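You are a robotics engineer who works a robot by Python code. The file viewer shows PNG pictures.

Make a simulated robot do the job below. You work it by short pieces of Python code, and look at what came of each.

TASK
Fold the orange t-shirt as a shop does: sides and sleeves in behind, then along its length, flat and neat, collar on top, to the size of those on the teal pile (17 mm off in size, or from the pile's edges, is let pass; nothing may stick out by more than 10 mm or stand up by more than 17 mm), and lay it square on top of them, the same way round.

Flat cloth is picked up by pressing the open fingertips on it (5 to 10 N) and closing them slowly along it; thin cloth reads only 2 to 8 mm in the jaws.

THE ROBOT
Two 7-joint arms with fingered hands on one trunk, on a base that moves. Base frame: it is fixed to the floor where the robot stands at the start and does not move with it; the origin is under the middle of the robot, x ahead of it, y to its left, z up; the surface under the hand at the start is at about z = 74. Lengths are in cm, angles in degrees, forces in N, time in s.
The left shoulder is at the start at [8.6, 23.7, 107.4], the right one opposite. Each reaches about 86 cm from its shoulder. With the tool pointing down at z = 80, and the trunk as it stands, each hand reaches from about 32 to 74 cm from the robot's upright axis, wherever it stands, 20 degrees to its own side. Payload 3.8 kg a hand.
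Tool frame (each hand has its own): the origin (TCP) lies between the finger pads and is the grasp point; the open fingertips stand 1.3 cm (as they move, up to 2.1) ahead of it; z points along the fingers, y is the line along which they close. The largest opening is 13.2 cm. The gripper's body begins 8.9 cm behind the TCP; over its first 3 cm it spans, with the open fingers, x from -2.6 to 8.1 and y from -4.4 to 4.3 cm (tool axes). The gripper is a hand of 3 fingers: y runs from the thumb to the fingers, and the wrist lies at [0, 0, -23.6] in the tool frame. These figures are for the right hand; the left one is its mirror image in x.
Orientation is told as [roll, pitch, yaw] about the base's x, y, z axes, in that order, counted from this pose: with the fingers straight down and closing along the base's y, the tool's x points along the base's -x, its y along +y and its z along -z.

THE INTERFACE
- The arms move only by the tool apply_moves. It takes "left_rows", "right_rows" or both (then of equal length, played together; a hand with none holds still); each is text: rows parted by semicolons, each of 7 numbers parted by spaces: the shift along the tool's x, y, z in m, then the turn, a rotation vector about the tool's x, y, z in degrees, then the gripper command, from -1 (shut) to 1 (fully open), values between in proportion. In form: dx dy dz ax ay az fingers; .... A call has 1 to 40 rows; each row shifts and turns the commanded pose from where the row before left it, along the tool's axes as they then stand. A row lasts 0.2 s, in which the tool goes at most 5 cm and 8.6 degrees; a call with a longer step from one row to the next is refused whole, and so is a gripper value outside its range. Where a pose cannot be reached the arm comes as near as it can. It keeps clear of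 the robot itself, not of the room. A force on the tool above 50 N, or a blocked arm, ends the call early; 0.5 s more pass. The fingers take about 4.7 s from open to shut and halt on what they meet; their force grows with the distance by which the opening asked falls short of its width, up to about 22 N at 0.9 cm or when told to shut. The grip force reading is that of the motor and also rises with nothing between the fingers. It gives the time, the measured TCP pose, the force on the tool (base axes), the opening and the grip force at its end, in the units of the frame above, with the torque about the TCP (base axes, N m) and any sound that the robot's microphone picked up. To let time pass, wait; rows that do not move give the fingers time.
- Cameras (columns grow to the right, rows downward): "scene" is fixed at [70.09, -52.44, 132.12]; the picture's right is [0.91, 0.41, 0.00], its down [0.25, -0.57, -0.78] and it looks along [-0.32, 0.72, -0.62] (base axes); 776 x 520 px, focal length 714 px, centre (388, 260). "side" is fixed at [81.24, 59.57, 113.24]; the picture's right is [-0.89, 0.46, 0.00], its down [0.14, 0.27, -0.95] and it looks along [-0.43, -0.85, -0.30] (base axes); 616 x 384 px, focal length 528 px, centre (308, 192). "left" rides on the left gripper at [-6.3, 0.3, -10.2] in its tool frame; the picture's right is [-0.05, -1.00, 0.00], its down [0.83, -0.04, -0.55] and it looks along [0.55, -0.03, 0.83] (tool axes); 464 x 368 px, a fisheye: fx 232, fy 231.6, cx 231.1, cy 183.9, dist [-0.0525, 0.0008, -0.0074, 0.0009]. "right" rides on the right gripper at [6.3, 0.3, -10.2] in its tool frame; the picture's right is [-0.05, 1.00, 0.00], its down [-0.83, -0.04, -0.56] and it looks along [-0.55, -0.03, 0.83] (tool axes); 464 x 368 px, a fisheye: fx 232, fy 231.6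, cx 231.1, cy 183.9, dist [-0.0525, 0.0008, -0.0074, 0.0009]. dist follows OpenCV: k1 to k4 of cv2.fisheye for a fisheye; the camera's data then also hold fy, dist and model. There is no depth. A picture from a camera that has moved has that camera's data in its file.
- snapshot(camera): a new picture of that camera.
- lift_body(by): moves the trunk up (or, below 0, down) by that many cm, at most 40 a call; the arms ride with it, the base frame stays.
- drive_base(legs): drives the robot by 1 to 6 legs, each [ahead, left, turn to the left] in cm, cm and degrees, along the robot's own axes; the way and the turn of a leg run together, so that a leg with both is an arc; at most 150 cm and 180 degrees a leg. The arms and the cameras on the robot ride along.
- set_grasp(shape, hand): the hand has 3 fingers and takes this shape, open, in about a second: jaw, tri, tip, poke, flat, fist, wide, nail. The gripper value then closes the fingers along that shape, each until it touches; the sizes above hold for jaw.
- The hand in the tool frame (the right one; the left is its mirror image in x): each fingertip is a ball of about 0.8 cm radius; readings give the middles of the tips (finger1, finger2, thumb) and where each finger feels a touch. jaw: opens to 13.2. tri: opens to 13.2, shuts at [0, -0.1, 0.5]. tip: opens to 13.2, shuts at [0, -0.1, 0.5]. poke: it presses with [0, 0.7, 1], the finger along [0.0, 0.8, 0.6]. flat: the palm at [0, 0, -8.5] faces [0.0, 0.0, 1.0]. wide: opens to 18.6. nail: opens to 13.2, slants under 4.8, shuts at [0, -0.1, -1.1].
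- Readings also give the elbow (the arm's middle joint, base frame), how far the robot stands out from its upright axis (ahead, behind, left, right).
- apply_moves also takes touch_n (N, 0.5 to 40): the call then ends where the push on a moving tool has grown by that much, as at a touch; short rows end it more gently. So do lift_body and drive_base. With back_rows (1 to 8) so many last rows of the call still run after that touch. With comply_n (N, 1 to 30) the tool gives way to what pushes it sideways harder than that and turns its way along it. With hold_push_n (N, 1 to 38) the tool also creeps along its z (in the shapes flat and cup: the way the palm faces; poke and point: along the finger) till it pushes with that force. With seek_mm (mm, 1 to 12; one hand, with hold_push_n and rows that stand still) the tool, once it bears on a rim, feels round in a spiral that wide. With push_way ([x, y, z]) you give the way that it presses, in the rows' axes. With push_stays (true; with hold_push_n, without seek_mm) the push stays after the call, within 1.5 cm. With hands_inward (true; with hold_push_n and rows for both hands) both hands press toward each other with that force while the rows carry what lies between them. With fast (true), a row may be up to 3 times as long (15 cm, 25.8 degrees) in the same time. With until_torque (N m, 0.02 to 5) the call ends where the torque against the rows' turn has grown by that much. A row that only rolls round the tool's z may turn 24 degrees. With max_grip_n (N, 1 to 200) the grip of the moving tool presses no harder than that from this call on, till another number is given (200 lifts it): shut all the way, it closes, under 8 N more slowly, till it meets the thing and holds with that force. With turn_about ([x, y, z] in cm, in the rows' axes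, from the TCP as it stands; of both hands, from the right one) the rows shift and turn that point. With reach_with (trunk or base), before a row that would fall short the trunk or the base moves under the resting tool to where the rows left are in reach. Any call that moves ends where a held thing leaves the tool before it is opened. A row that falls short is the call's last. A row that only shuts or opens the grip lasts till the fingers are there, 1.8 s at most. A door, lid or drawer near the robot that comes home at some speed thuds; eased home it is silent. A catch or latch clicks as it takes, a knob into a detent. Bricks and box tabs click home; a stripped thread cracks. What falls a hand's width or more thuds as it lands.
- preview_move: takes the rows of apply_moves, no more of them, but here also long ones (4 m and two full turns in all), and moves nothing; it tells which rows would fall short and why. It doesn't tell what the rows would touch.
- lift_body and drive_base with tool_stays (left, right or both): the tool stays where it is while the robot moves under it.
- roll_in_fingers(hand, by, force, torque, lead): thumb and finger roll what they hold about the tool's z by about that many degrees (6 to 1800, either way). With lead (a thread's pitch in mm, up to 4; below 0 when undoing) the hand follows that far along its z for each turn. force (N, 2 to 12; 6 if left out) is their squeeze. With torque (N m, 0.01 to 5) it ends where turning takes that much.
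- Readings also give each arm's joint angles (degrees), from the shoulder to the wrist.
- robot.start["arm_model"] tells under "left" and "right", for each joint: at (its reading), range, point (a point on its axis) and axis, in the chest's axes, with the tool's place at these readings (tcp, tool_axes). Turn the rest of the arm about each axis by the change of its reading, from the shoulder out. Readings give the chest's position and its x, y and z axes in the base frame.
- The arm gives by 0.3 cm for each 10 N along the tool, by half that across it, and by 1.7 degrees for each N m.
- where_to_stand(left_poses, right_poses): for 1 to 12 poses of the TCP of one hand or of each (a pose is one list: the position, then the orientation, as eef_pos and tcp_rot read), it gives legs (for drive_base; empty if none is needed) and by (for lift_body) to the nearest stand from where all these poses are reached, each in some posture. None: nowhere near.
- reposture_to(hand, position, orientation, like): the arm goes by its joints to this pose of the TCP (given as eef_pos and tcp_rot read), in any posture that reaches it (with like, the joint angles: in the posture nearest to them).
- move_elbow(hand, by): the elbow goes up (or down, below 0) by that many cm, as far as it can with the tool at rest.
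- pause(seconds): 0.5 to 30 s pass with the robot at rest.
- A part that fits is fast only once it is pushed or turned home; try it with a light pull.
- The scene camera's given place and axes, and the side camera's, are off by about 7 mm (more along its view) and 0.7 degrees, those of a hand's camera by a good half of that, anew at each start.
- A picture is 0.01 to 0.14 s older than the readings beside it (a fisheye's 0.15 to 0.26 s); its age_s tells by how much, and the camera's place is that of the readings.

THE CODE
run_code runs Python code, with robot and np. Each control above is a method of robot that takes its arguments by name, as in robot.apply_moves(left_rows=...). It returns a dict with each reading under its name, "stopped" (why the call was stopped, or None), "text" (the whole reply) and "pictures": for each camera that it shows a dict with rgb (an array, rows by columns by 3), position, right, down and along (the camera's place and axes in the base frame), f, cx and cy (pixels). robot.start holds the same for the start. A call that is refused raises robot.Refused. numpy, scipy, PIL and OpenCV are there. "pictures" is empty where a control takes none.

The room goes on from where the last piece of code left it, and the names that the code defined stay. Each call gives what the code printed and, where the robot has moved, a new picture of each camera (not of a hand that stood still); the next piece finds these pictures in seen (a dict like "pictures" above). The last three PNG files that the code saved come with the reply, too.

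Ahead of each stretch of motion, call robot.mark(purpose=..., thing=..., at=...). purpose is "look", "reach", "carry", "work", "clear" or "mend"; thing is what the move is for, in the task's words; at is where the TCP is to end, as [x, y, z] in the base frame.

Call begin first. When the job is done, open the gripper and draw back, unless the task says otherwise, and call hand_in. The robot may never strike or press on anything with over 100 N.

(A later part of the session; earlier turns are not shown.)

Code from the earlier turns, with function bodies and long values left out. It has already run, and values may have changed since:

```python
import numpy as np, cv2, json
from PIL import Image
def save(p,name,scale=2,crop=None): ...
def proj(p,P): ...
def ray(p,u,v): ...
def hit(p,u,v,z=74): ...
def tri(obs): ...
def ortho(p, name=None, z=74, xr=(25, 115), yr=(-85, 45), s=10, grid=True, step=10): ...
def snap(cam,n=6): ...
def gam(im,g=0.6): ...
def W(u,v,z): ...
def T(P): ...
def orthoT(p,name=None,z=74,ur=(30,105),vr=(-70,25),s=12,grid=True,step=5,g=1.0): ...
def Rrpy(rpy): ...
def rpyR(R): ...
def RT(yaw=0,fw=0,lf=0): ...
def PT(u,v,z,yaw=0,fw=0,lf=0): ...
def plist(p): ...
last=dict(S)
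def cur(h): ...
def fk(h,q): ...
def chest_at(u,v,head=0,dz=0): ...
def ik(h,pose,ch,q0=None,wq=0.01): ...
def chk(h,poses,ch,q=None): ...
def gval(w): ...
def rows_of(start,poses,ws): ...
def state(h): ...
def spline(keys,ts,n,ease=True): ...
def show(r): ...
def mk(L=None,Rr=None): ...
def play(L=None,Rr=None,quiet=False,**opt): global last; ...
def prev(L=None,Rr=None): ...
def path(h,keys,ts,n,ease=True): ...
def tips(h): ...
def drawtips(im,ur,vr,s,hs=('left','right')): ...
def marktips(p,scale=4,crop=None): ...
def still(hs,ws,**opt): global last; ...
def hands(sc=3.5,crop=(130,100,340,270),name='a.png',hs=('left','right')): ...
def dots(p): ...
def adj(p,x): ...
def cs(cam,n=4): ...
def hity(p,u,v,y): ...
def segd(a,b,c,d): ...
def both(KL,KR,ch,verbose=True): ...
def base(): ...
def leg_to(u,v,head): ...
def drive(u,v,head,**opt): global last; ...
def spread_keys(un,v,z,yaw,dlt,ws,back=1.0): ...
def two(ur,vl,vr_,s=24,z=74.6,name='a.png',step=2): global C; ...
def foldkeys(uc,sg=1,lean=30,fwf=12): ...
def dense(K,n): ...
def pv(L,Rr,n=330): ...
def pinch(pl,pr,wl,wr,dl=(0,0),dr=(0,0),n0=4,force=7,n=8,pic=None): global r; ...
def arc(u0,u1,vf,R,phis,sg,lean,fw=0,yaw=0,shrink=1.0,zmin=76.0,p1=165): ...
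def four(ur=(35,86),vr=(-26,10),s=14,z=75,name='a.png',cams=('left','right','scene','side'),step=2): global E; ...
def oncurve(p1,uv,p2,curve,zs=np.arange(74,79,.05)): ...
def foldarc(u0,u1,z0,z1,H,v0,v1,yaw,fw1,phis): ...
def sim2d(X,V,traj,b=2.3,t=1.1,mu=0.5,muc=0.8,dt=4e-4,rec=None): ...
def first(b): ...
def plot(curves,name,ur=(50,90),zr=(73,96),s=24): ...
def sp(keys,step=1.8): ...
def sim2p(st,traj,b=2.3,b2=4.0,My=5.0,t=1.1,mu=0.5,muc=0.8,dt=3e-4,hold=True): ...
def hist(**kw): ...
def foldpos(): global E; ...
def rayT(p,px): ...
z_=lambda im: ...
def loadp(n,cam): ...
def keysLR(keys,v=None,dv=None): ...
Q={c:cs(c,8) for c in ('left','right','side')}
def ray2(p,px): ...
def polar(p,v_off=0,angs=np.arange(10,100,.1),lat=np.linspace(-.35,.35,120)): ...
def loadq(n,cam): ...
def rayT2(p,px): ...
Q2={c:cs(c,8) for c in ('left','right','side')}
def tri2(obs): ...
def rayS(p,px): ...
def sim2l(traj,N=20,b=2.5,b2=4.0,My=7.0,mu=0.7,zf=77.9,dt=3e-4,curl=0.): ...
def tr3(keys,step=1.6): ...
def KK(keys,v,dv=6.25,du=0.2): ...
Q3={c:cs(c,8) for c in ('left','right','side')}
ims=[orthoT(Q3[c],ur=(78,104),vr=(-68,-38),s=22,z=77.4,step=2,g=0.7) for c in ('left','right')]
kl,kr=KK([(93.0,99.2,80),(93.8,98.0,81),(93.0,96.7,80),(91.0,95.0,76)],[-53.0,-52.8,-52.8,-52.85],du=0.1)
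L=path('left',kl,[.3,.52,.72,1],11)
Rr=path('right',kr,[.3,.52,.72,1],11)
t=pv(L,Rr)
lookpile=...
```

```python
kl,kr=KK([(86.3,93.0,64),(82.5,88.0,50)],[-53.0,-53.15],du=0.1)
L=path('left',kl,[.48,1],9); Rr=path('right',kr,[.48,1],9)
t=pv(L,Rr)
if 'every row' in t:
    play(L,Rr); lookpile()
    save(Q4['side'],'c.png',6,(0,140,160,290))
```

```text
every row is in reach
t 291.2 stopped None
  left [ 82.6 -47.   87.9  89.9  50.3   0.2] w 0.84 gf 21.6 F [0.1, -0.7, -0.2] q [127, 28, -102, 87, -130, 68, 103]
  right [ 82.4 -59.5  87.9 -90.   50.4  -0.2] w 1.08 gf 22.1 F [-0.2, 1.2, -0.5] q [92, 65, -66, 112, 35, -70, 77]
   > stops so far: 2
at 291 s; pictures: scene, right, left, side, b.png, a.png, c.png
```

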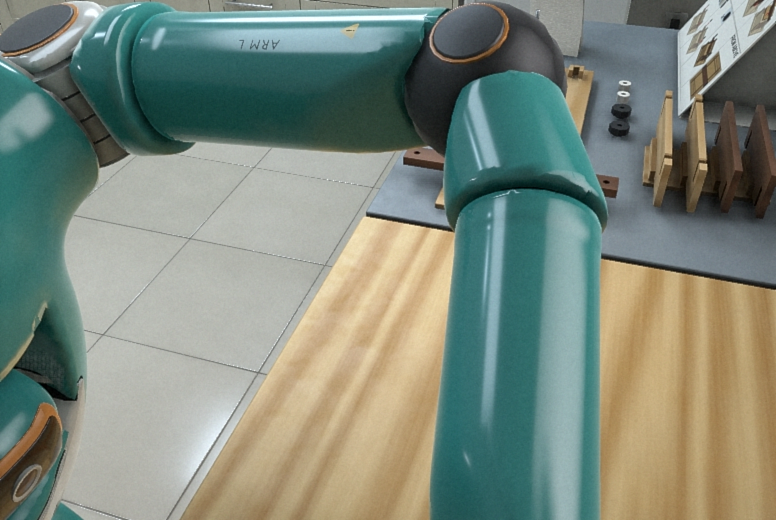

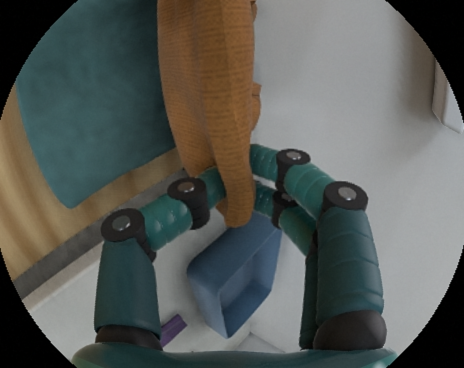

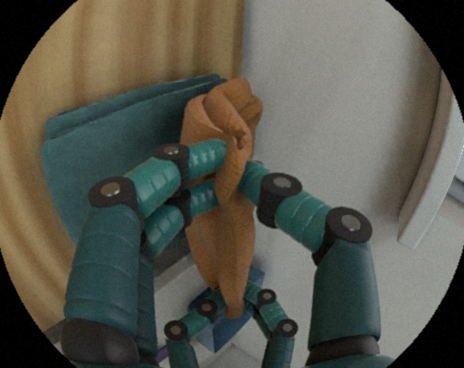

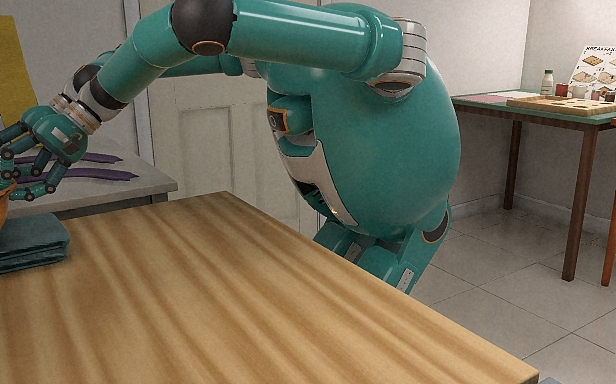

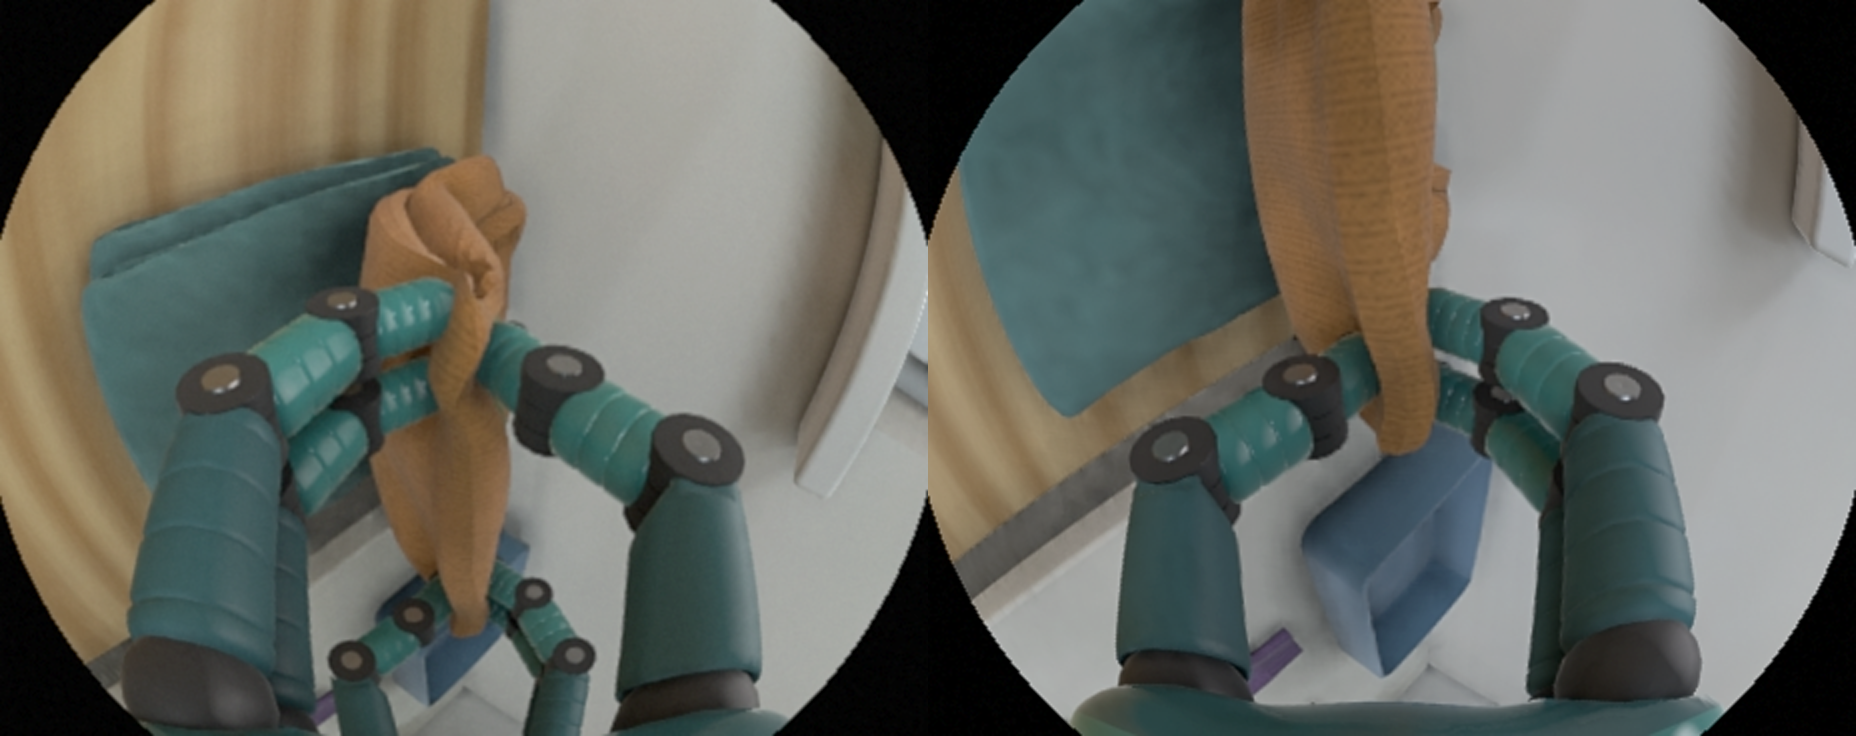

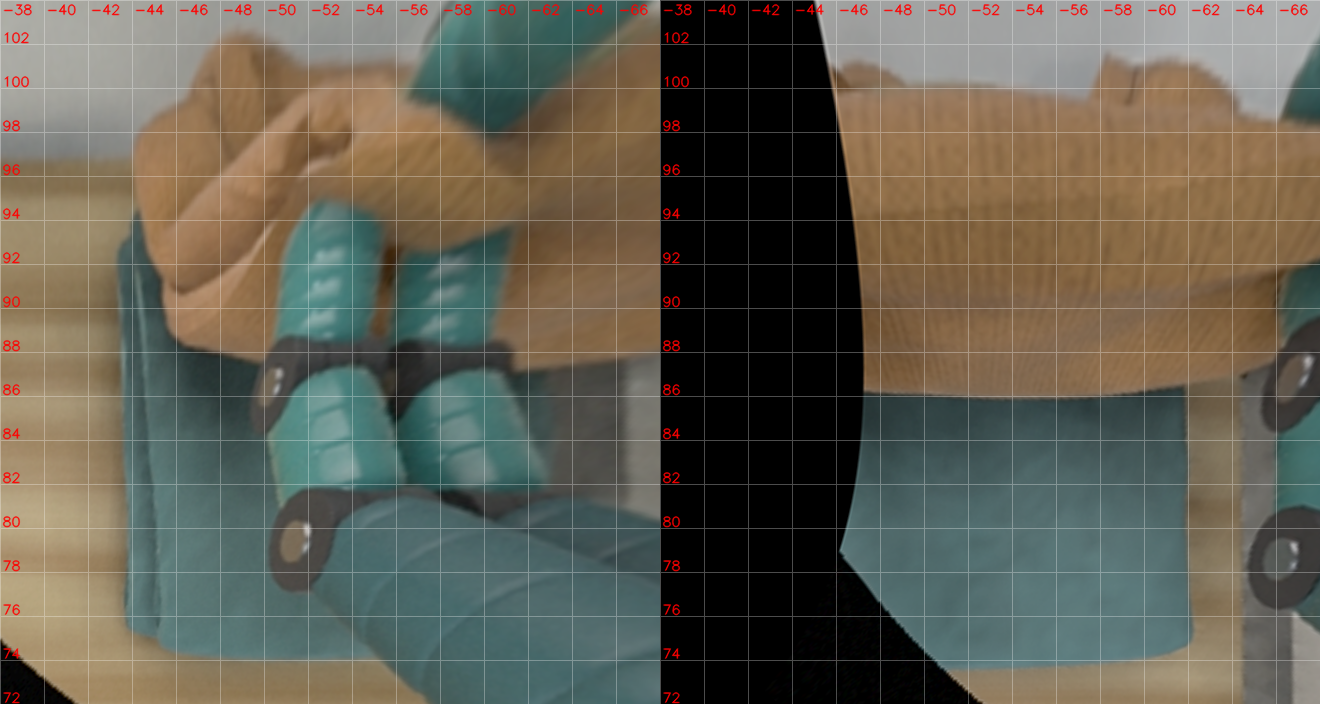

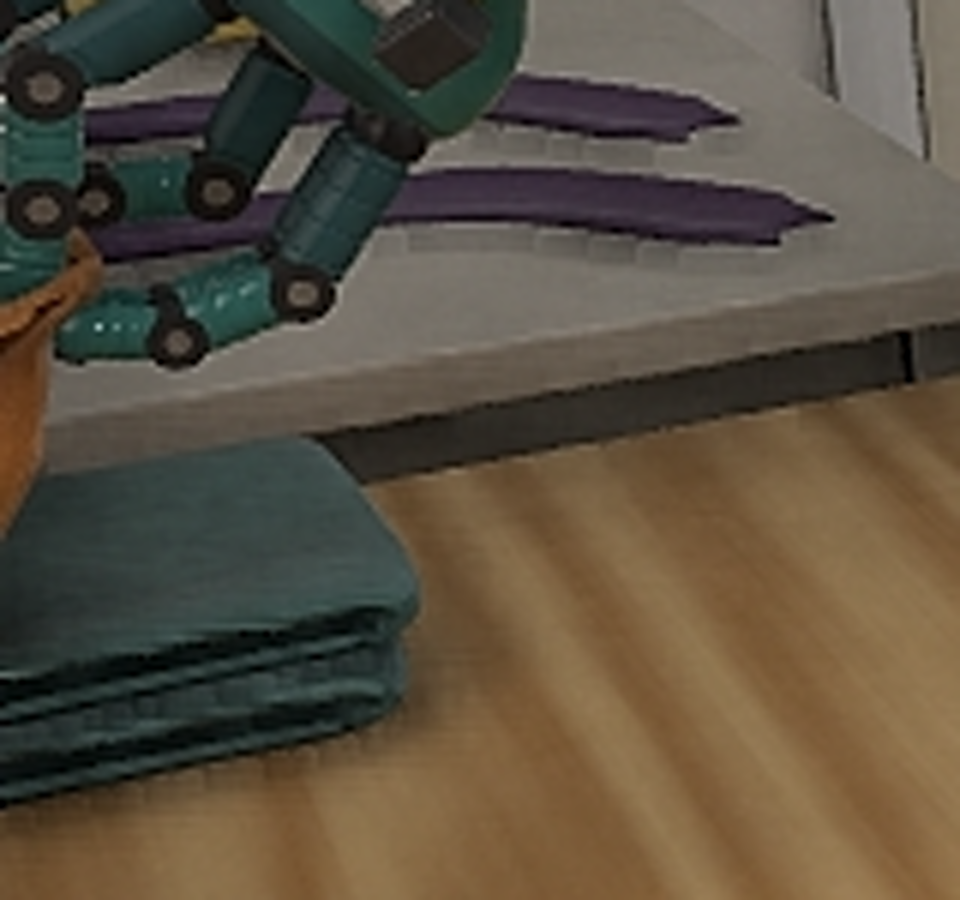

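```python
kl,kr=KK([(79.6,84.0,36),(77.6,81.0,22)],[-53.35,-53.5],du=0.1)
L=path('left',kl,[.5,1],8); Rr=path('right',kr,[.5,1],8)
t=pv(L,Rr)
if 'every row' in t:
    play(L,Rr); lookpile(z=78.3,ur=(70,102))
    save(Q4['side'],'c.png',8,(0,170,130,290))
```

```text
every row is in reach
t 293.2 stopped None
  left [ 77.7 -47.2  81.1  90.4  21.8  -0.2] w 0.81 gf 22.0 F [0.2, -0.5, -0.1] q [121, 26, -94, 74, -102, 68, 80]
  right [ 77.5 -59.7  81.1 -89.9  21.8   0. ] w 1.02 gf 22.1 F [-0.1, 1.0, -0.6] q [94, 62, -67, 101, 65, -76, 62]
   > stops so far: 2
at 293 s; pictures: scene, right, left, side, b.png, a.png, c.png
```

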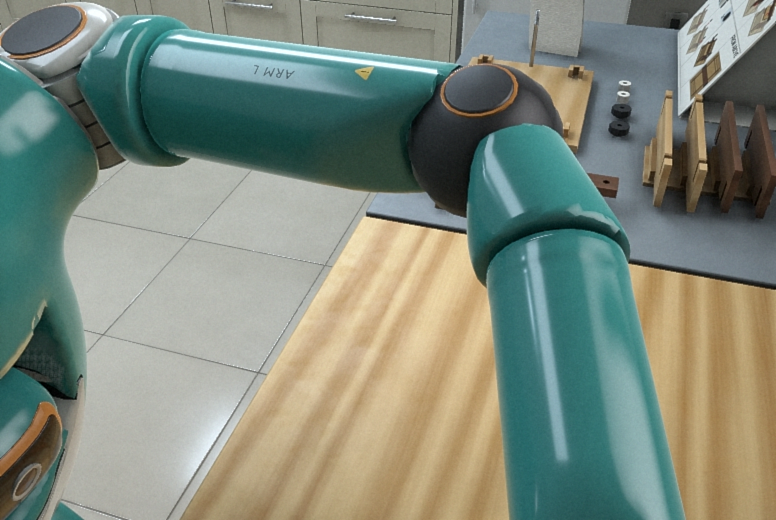

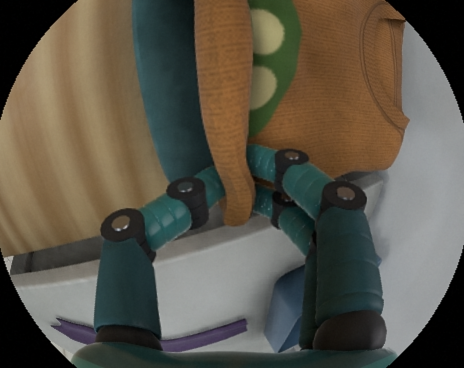

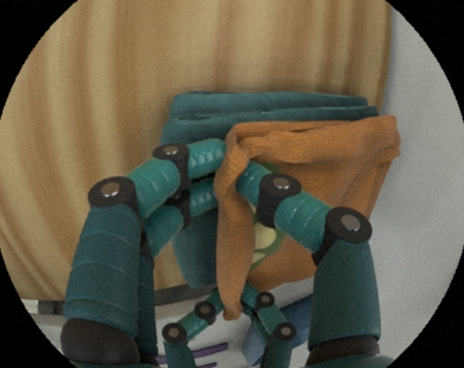

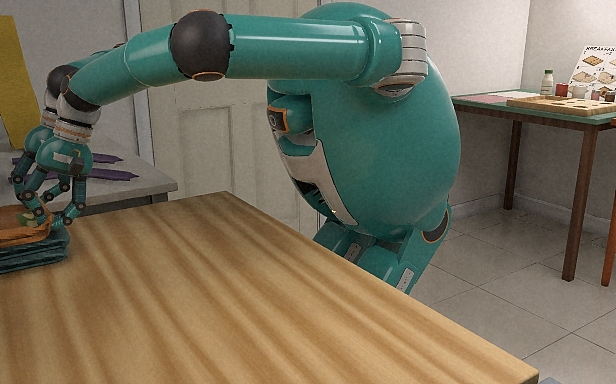

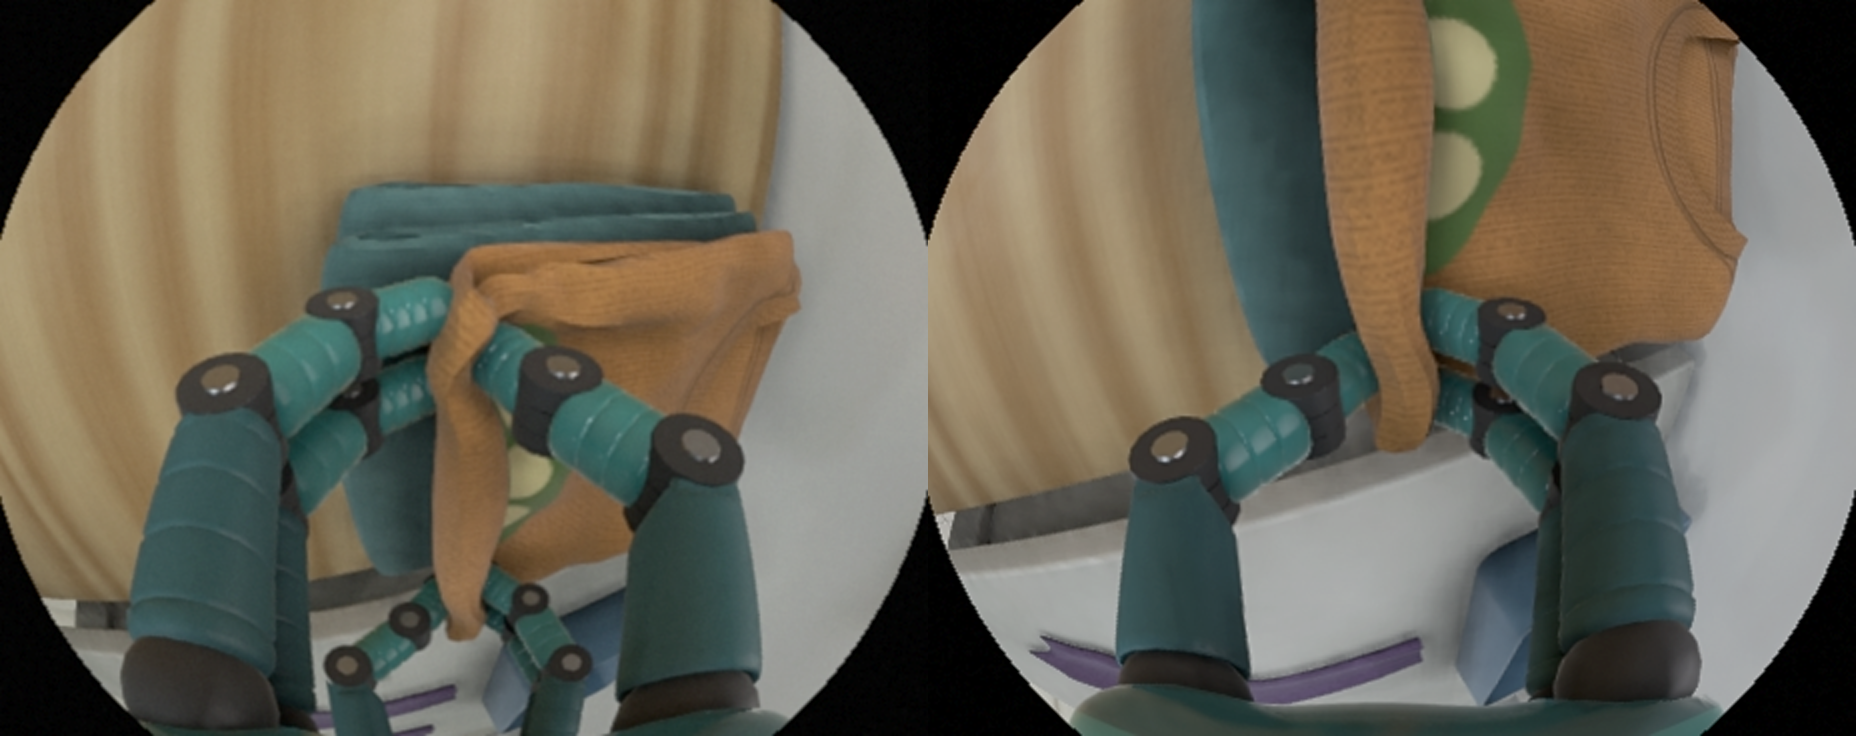

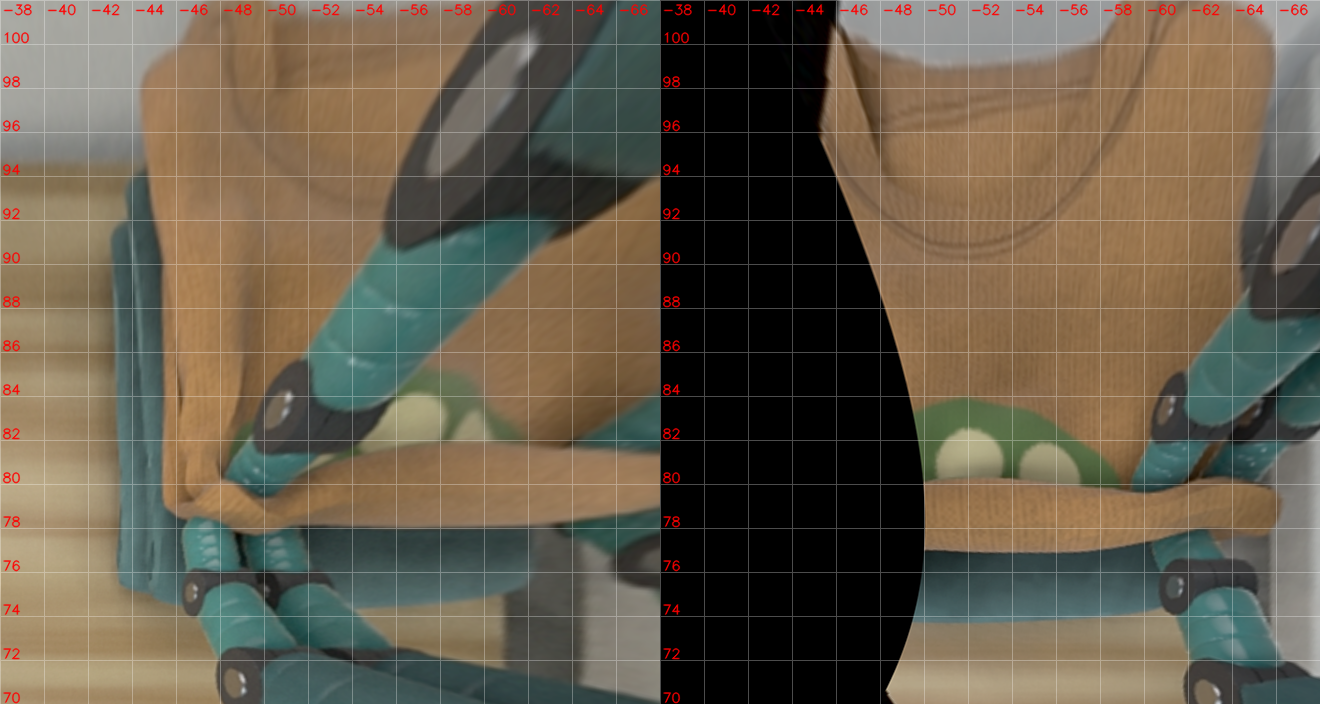

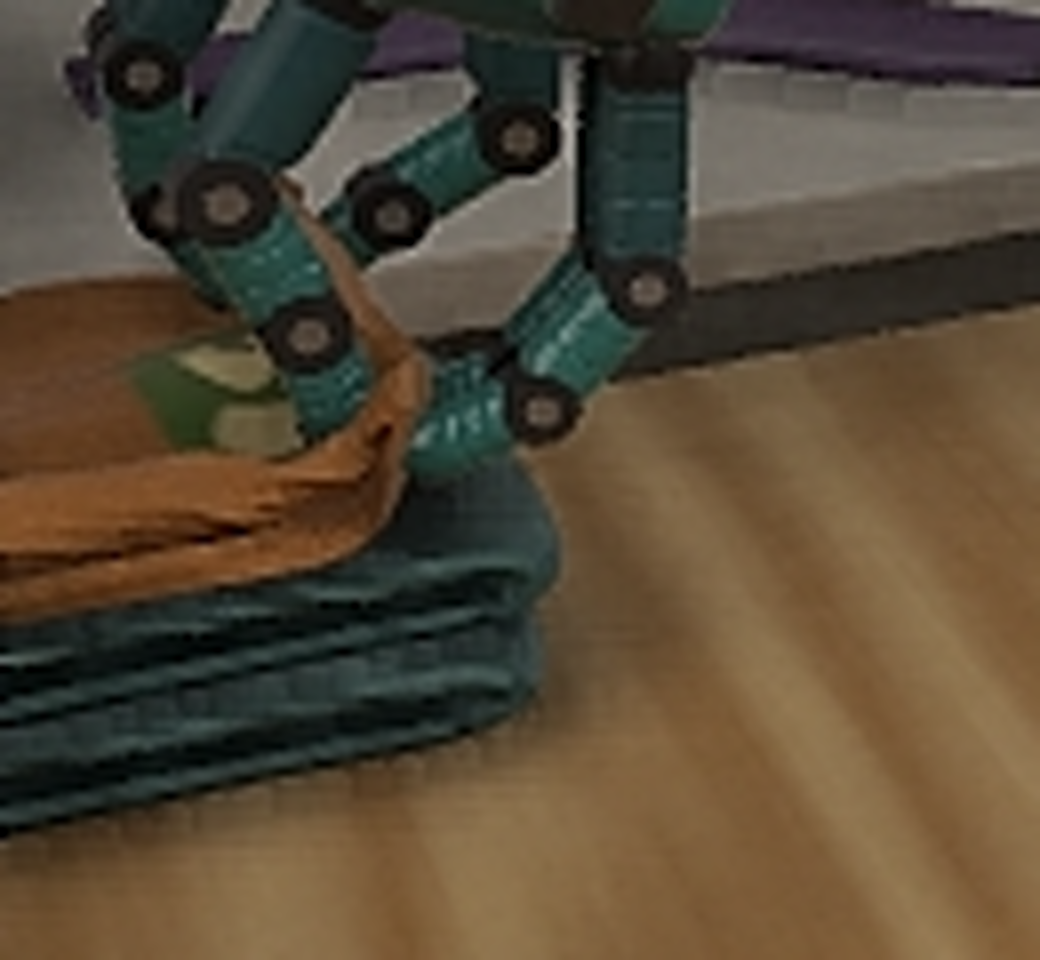

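```python
a=cv2.resize(gam(Q4['left']['rgb'],.8)[85:225,310:420],None,fx=7,fy=7,interpolation=cv2.INTER_CUBIC)
b=cv2.resize(gam(Q4['right']['rgb'],.8)[0:190,320:430],None,fx=7,fy=7,interpolation=cv2.INTER_CUBIC)
Image.fromarray(a).save('a.png'); Image.fromarray(b).save('b.png')
ims=[orthoT(Q4[c],ur=(74,102),vr=(-66,-40),s=18,z=z,step=2,g=0.7) for c in ('left','right') for z in (80,81.5)]
Image.fromarray(np.hstack([ims[0],ims[2],ims[1],ims[3]])).save('c.png')
```

```text
at 293 s; pictures: a.png, b.png, c.png
```

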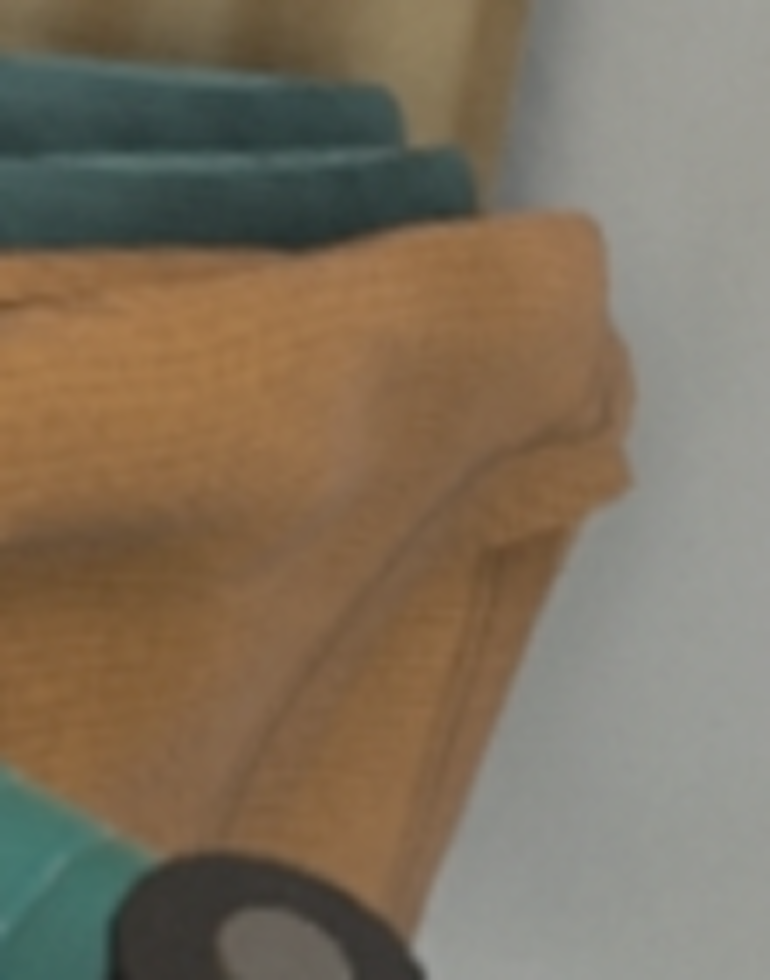

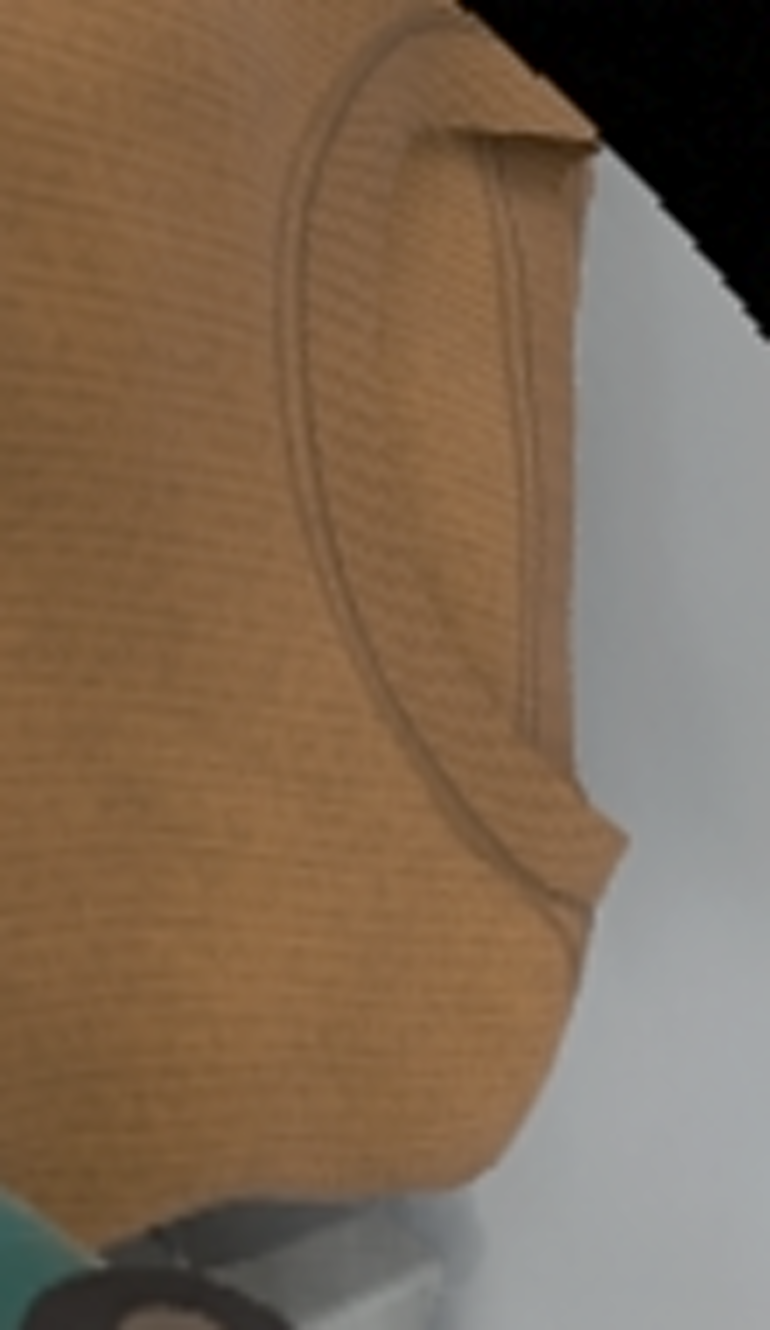

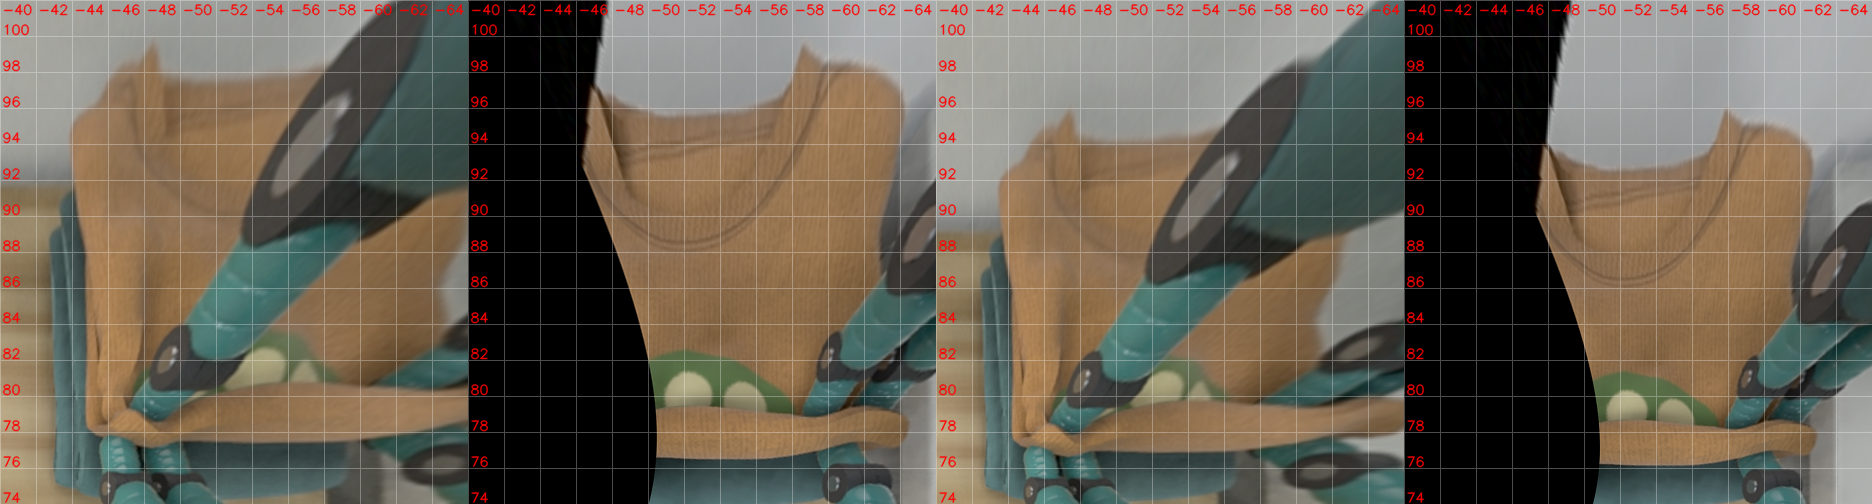

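```python
kl,kr=KK([(77.1,80.3,22)],[-53.45],du=0.1)
L=path('left',kl,[1],3); Rr=path('right',kr,[1],3)
L2=np.array([L[-1]]*8); R2=np.array([Rr[-1]]*8); f=np.arange(1,9)/8
for K_ in (L2,R2): K_[:,0]-=1.9*f; K_[:,2]+=0.1*f; K_[:,6]=1.0+3.6*f
play(L,Rr,quiet=True)
robot.mark(purpose='clear',thing='orange t-shirt',at=[float(x) for x in W(75.1,-59.7,80.4)])
play(L2,R2); lookpile(z=79,ur=(70,102))
save(Q4['side'],'c.png',8,(0,170,130,290))
```

```text
t 296.3 stopped None
  left [ 75.3 -47.1  80.4  90.   22.2   0.2] w 4.59 gf 0.1 F [-0.1, -0.2, -0.2] q [121, 27, -95, 81, -104, 69, 86]
  right [ 75.1 -59.8  80.3 -90.4  21.9  -0.2] w 4.5 gf 0.1 F [0.0, 0.1, -0.6] q [92, 64, -66, 106, 63, -77, 66]
   > stops so far: 2
at 296 s; pictures: scene, right, left, side, b.png, a.png, c.png
```

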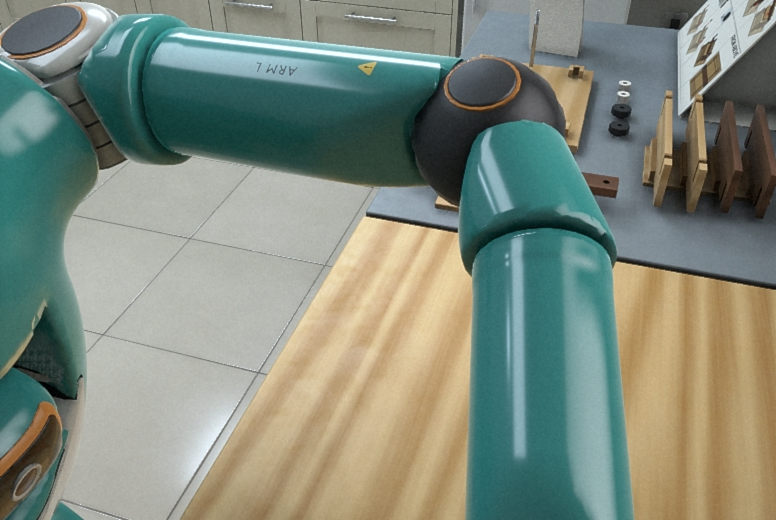

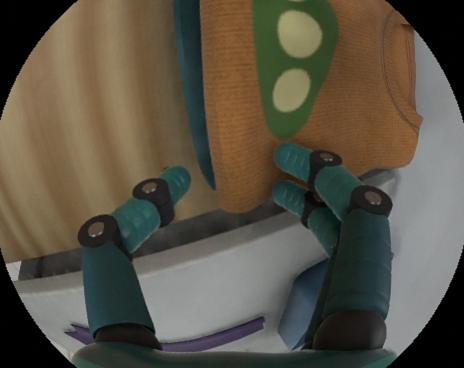

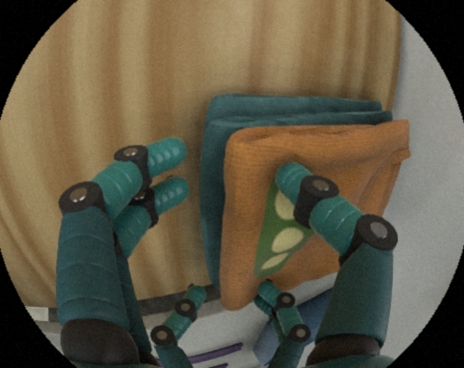

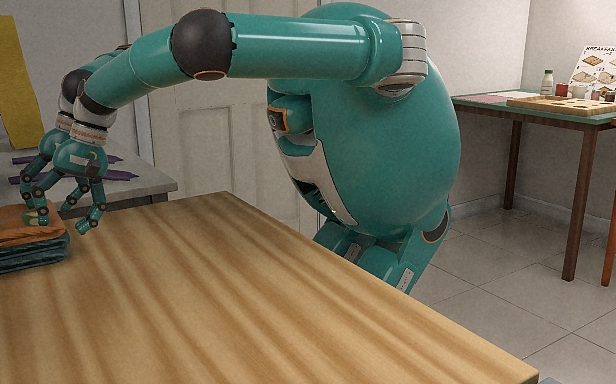

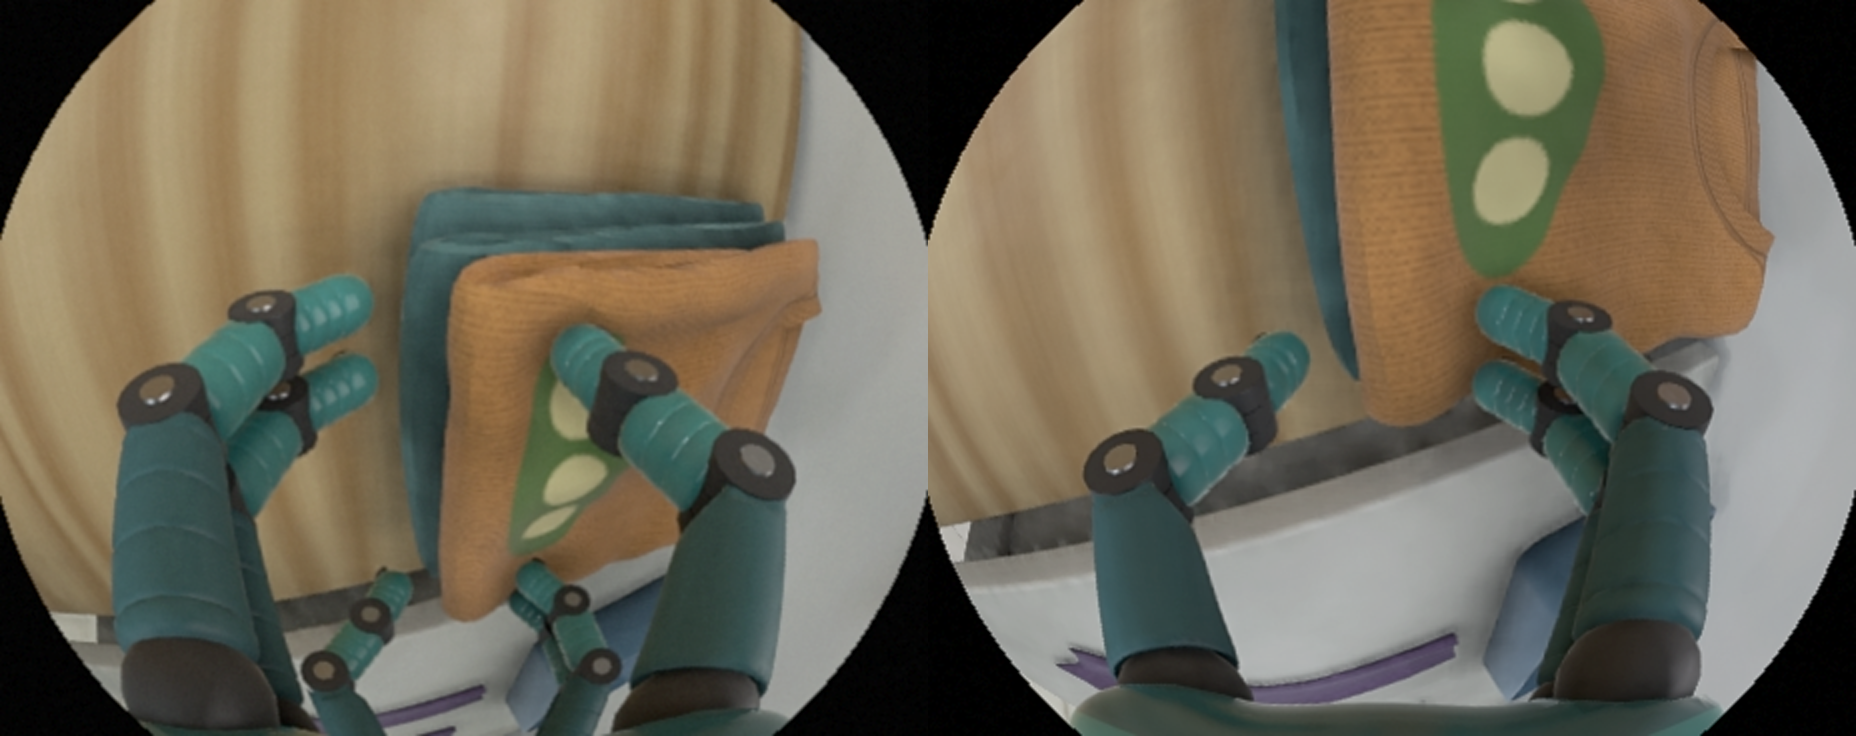

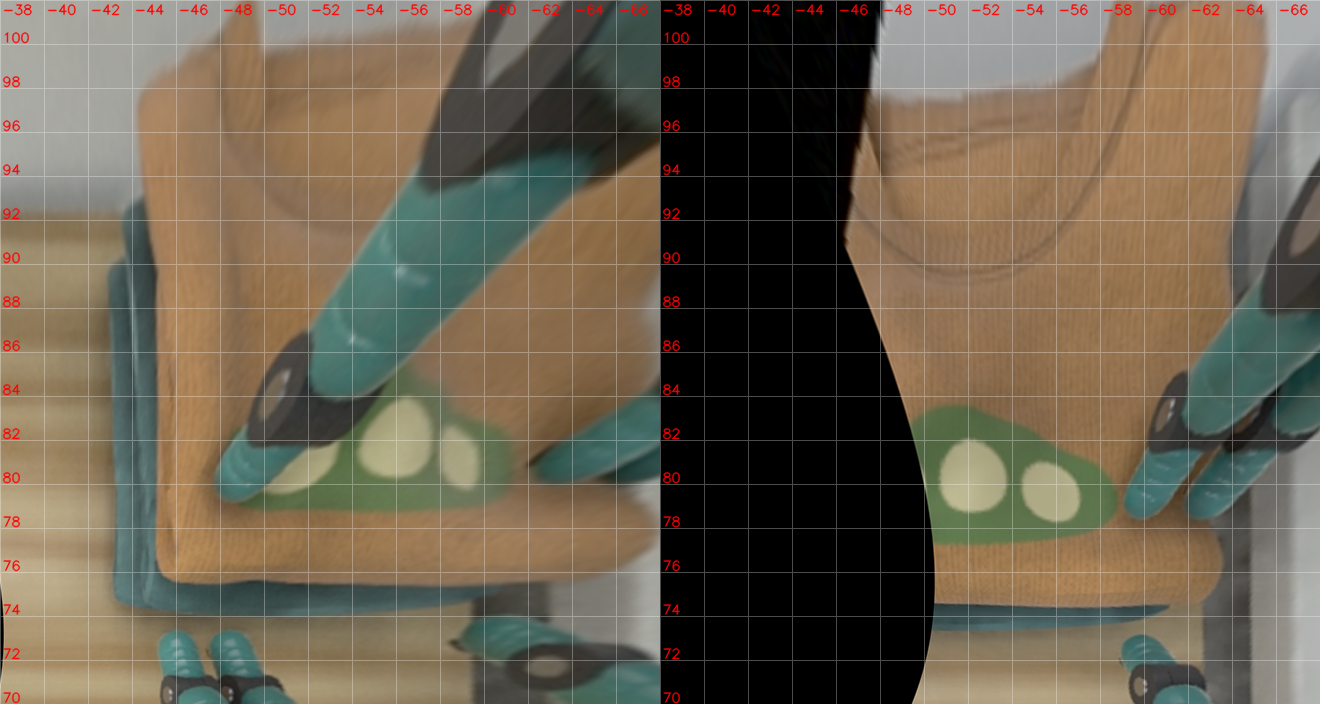

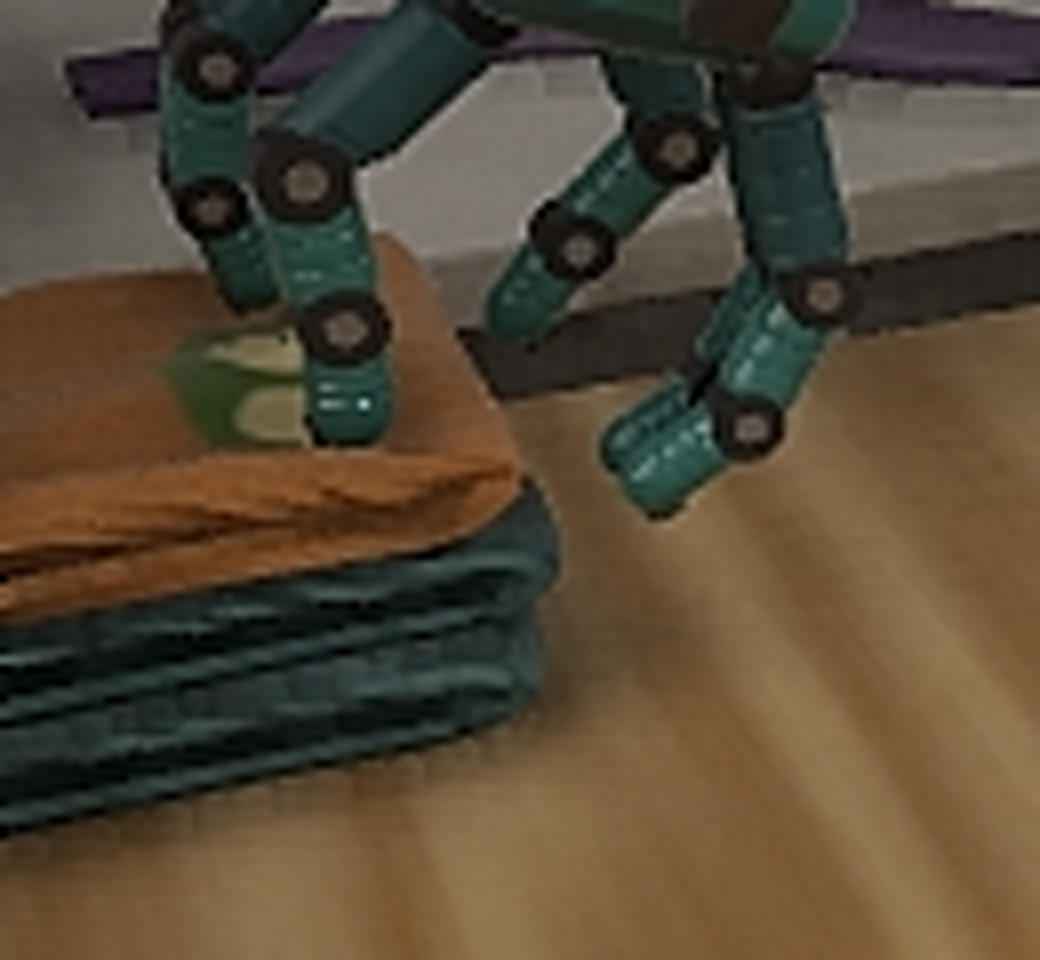

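```python
robot.mark(purpose='reach',thing='orange t-shirt shoulders',at=[float(x) for x in W(90,-62,83)])
L=path('left',[[76,-47.0,84.5,90,22,0,4.6],[83,-46.0,88.5,90,22,0,5],[89,-44.5,88.5,90,24,0,6]],[.28,.68,1],12)
Rr=path('right',[[76,-59.9,84.5,-90,22,0,4.6],[83,-61.5,88.5,-90,22,0,5],[89,-63.5,88.5,-90,24,0,6]],[.28,.68,1],12)
t=pv(L,Rr)
if 'every row' in t:
    play(L[:7],Rr[:7],quiet=True); V1={c:cs(c,10) for c in ('left','right','side')}
    play(L[7:],Rr[7:]); lookpile(z=80.3,ur=(70,102)); V2=Q4
    ims=[orthoT(V1[c],ur=(70,102),vr=(-68,-38),s=22,z=80.3,step=2,g=0.7) for c in ('left','right')]
    Image.fromarray(np.hstack(ims)).save('c.png')
```

```text
every row is in reach
t 299.7 stopped None
  left [ 89.  -44.6  88.5  90.1  24.1  -0.3] w 5.91 gf 0.1 F [-0.3, 0.0, -0.2] q [123, 19, -89, 40, -93, 69, 50]
  right [ 89.1 -63.5  88.5 -89.8  23.9   0.1] w 5.88 gf 0.0 F [-0.3, 0.2, -0.7] q [104, 55, -65, 69, 73, -76, 38]
   > stops so far: 2
at 300 s; pictures: scene, right, left, side, b.png, a.png, c.png
```

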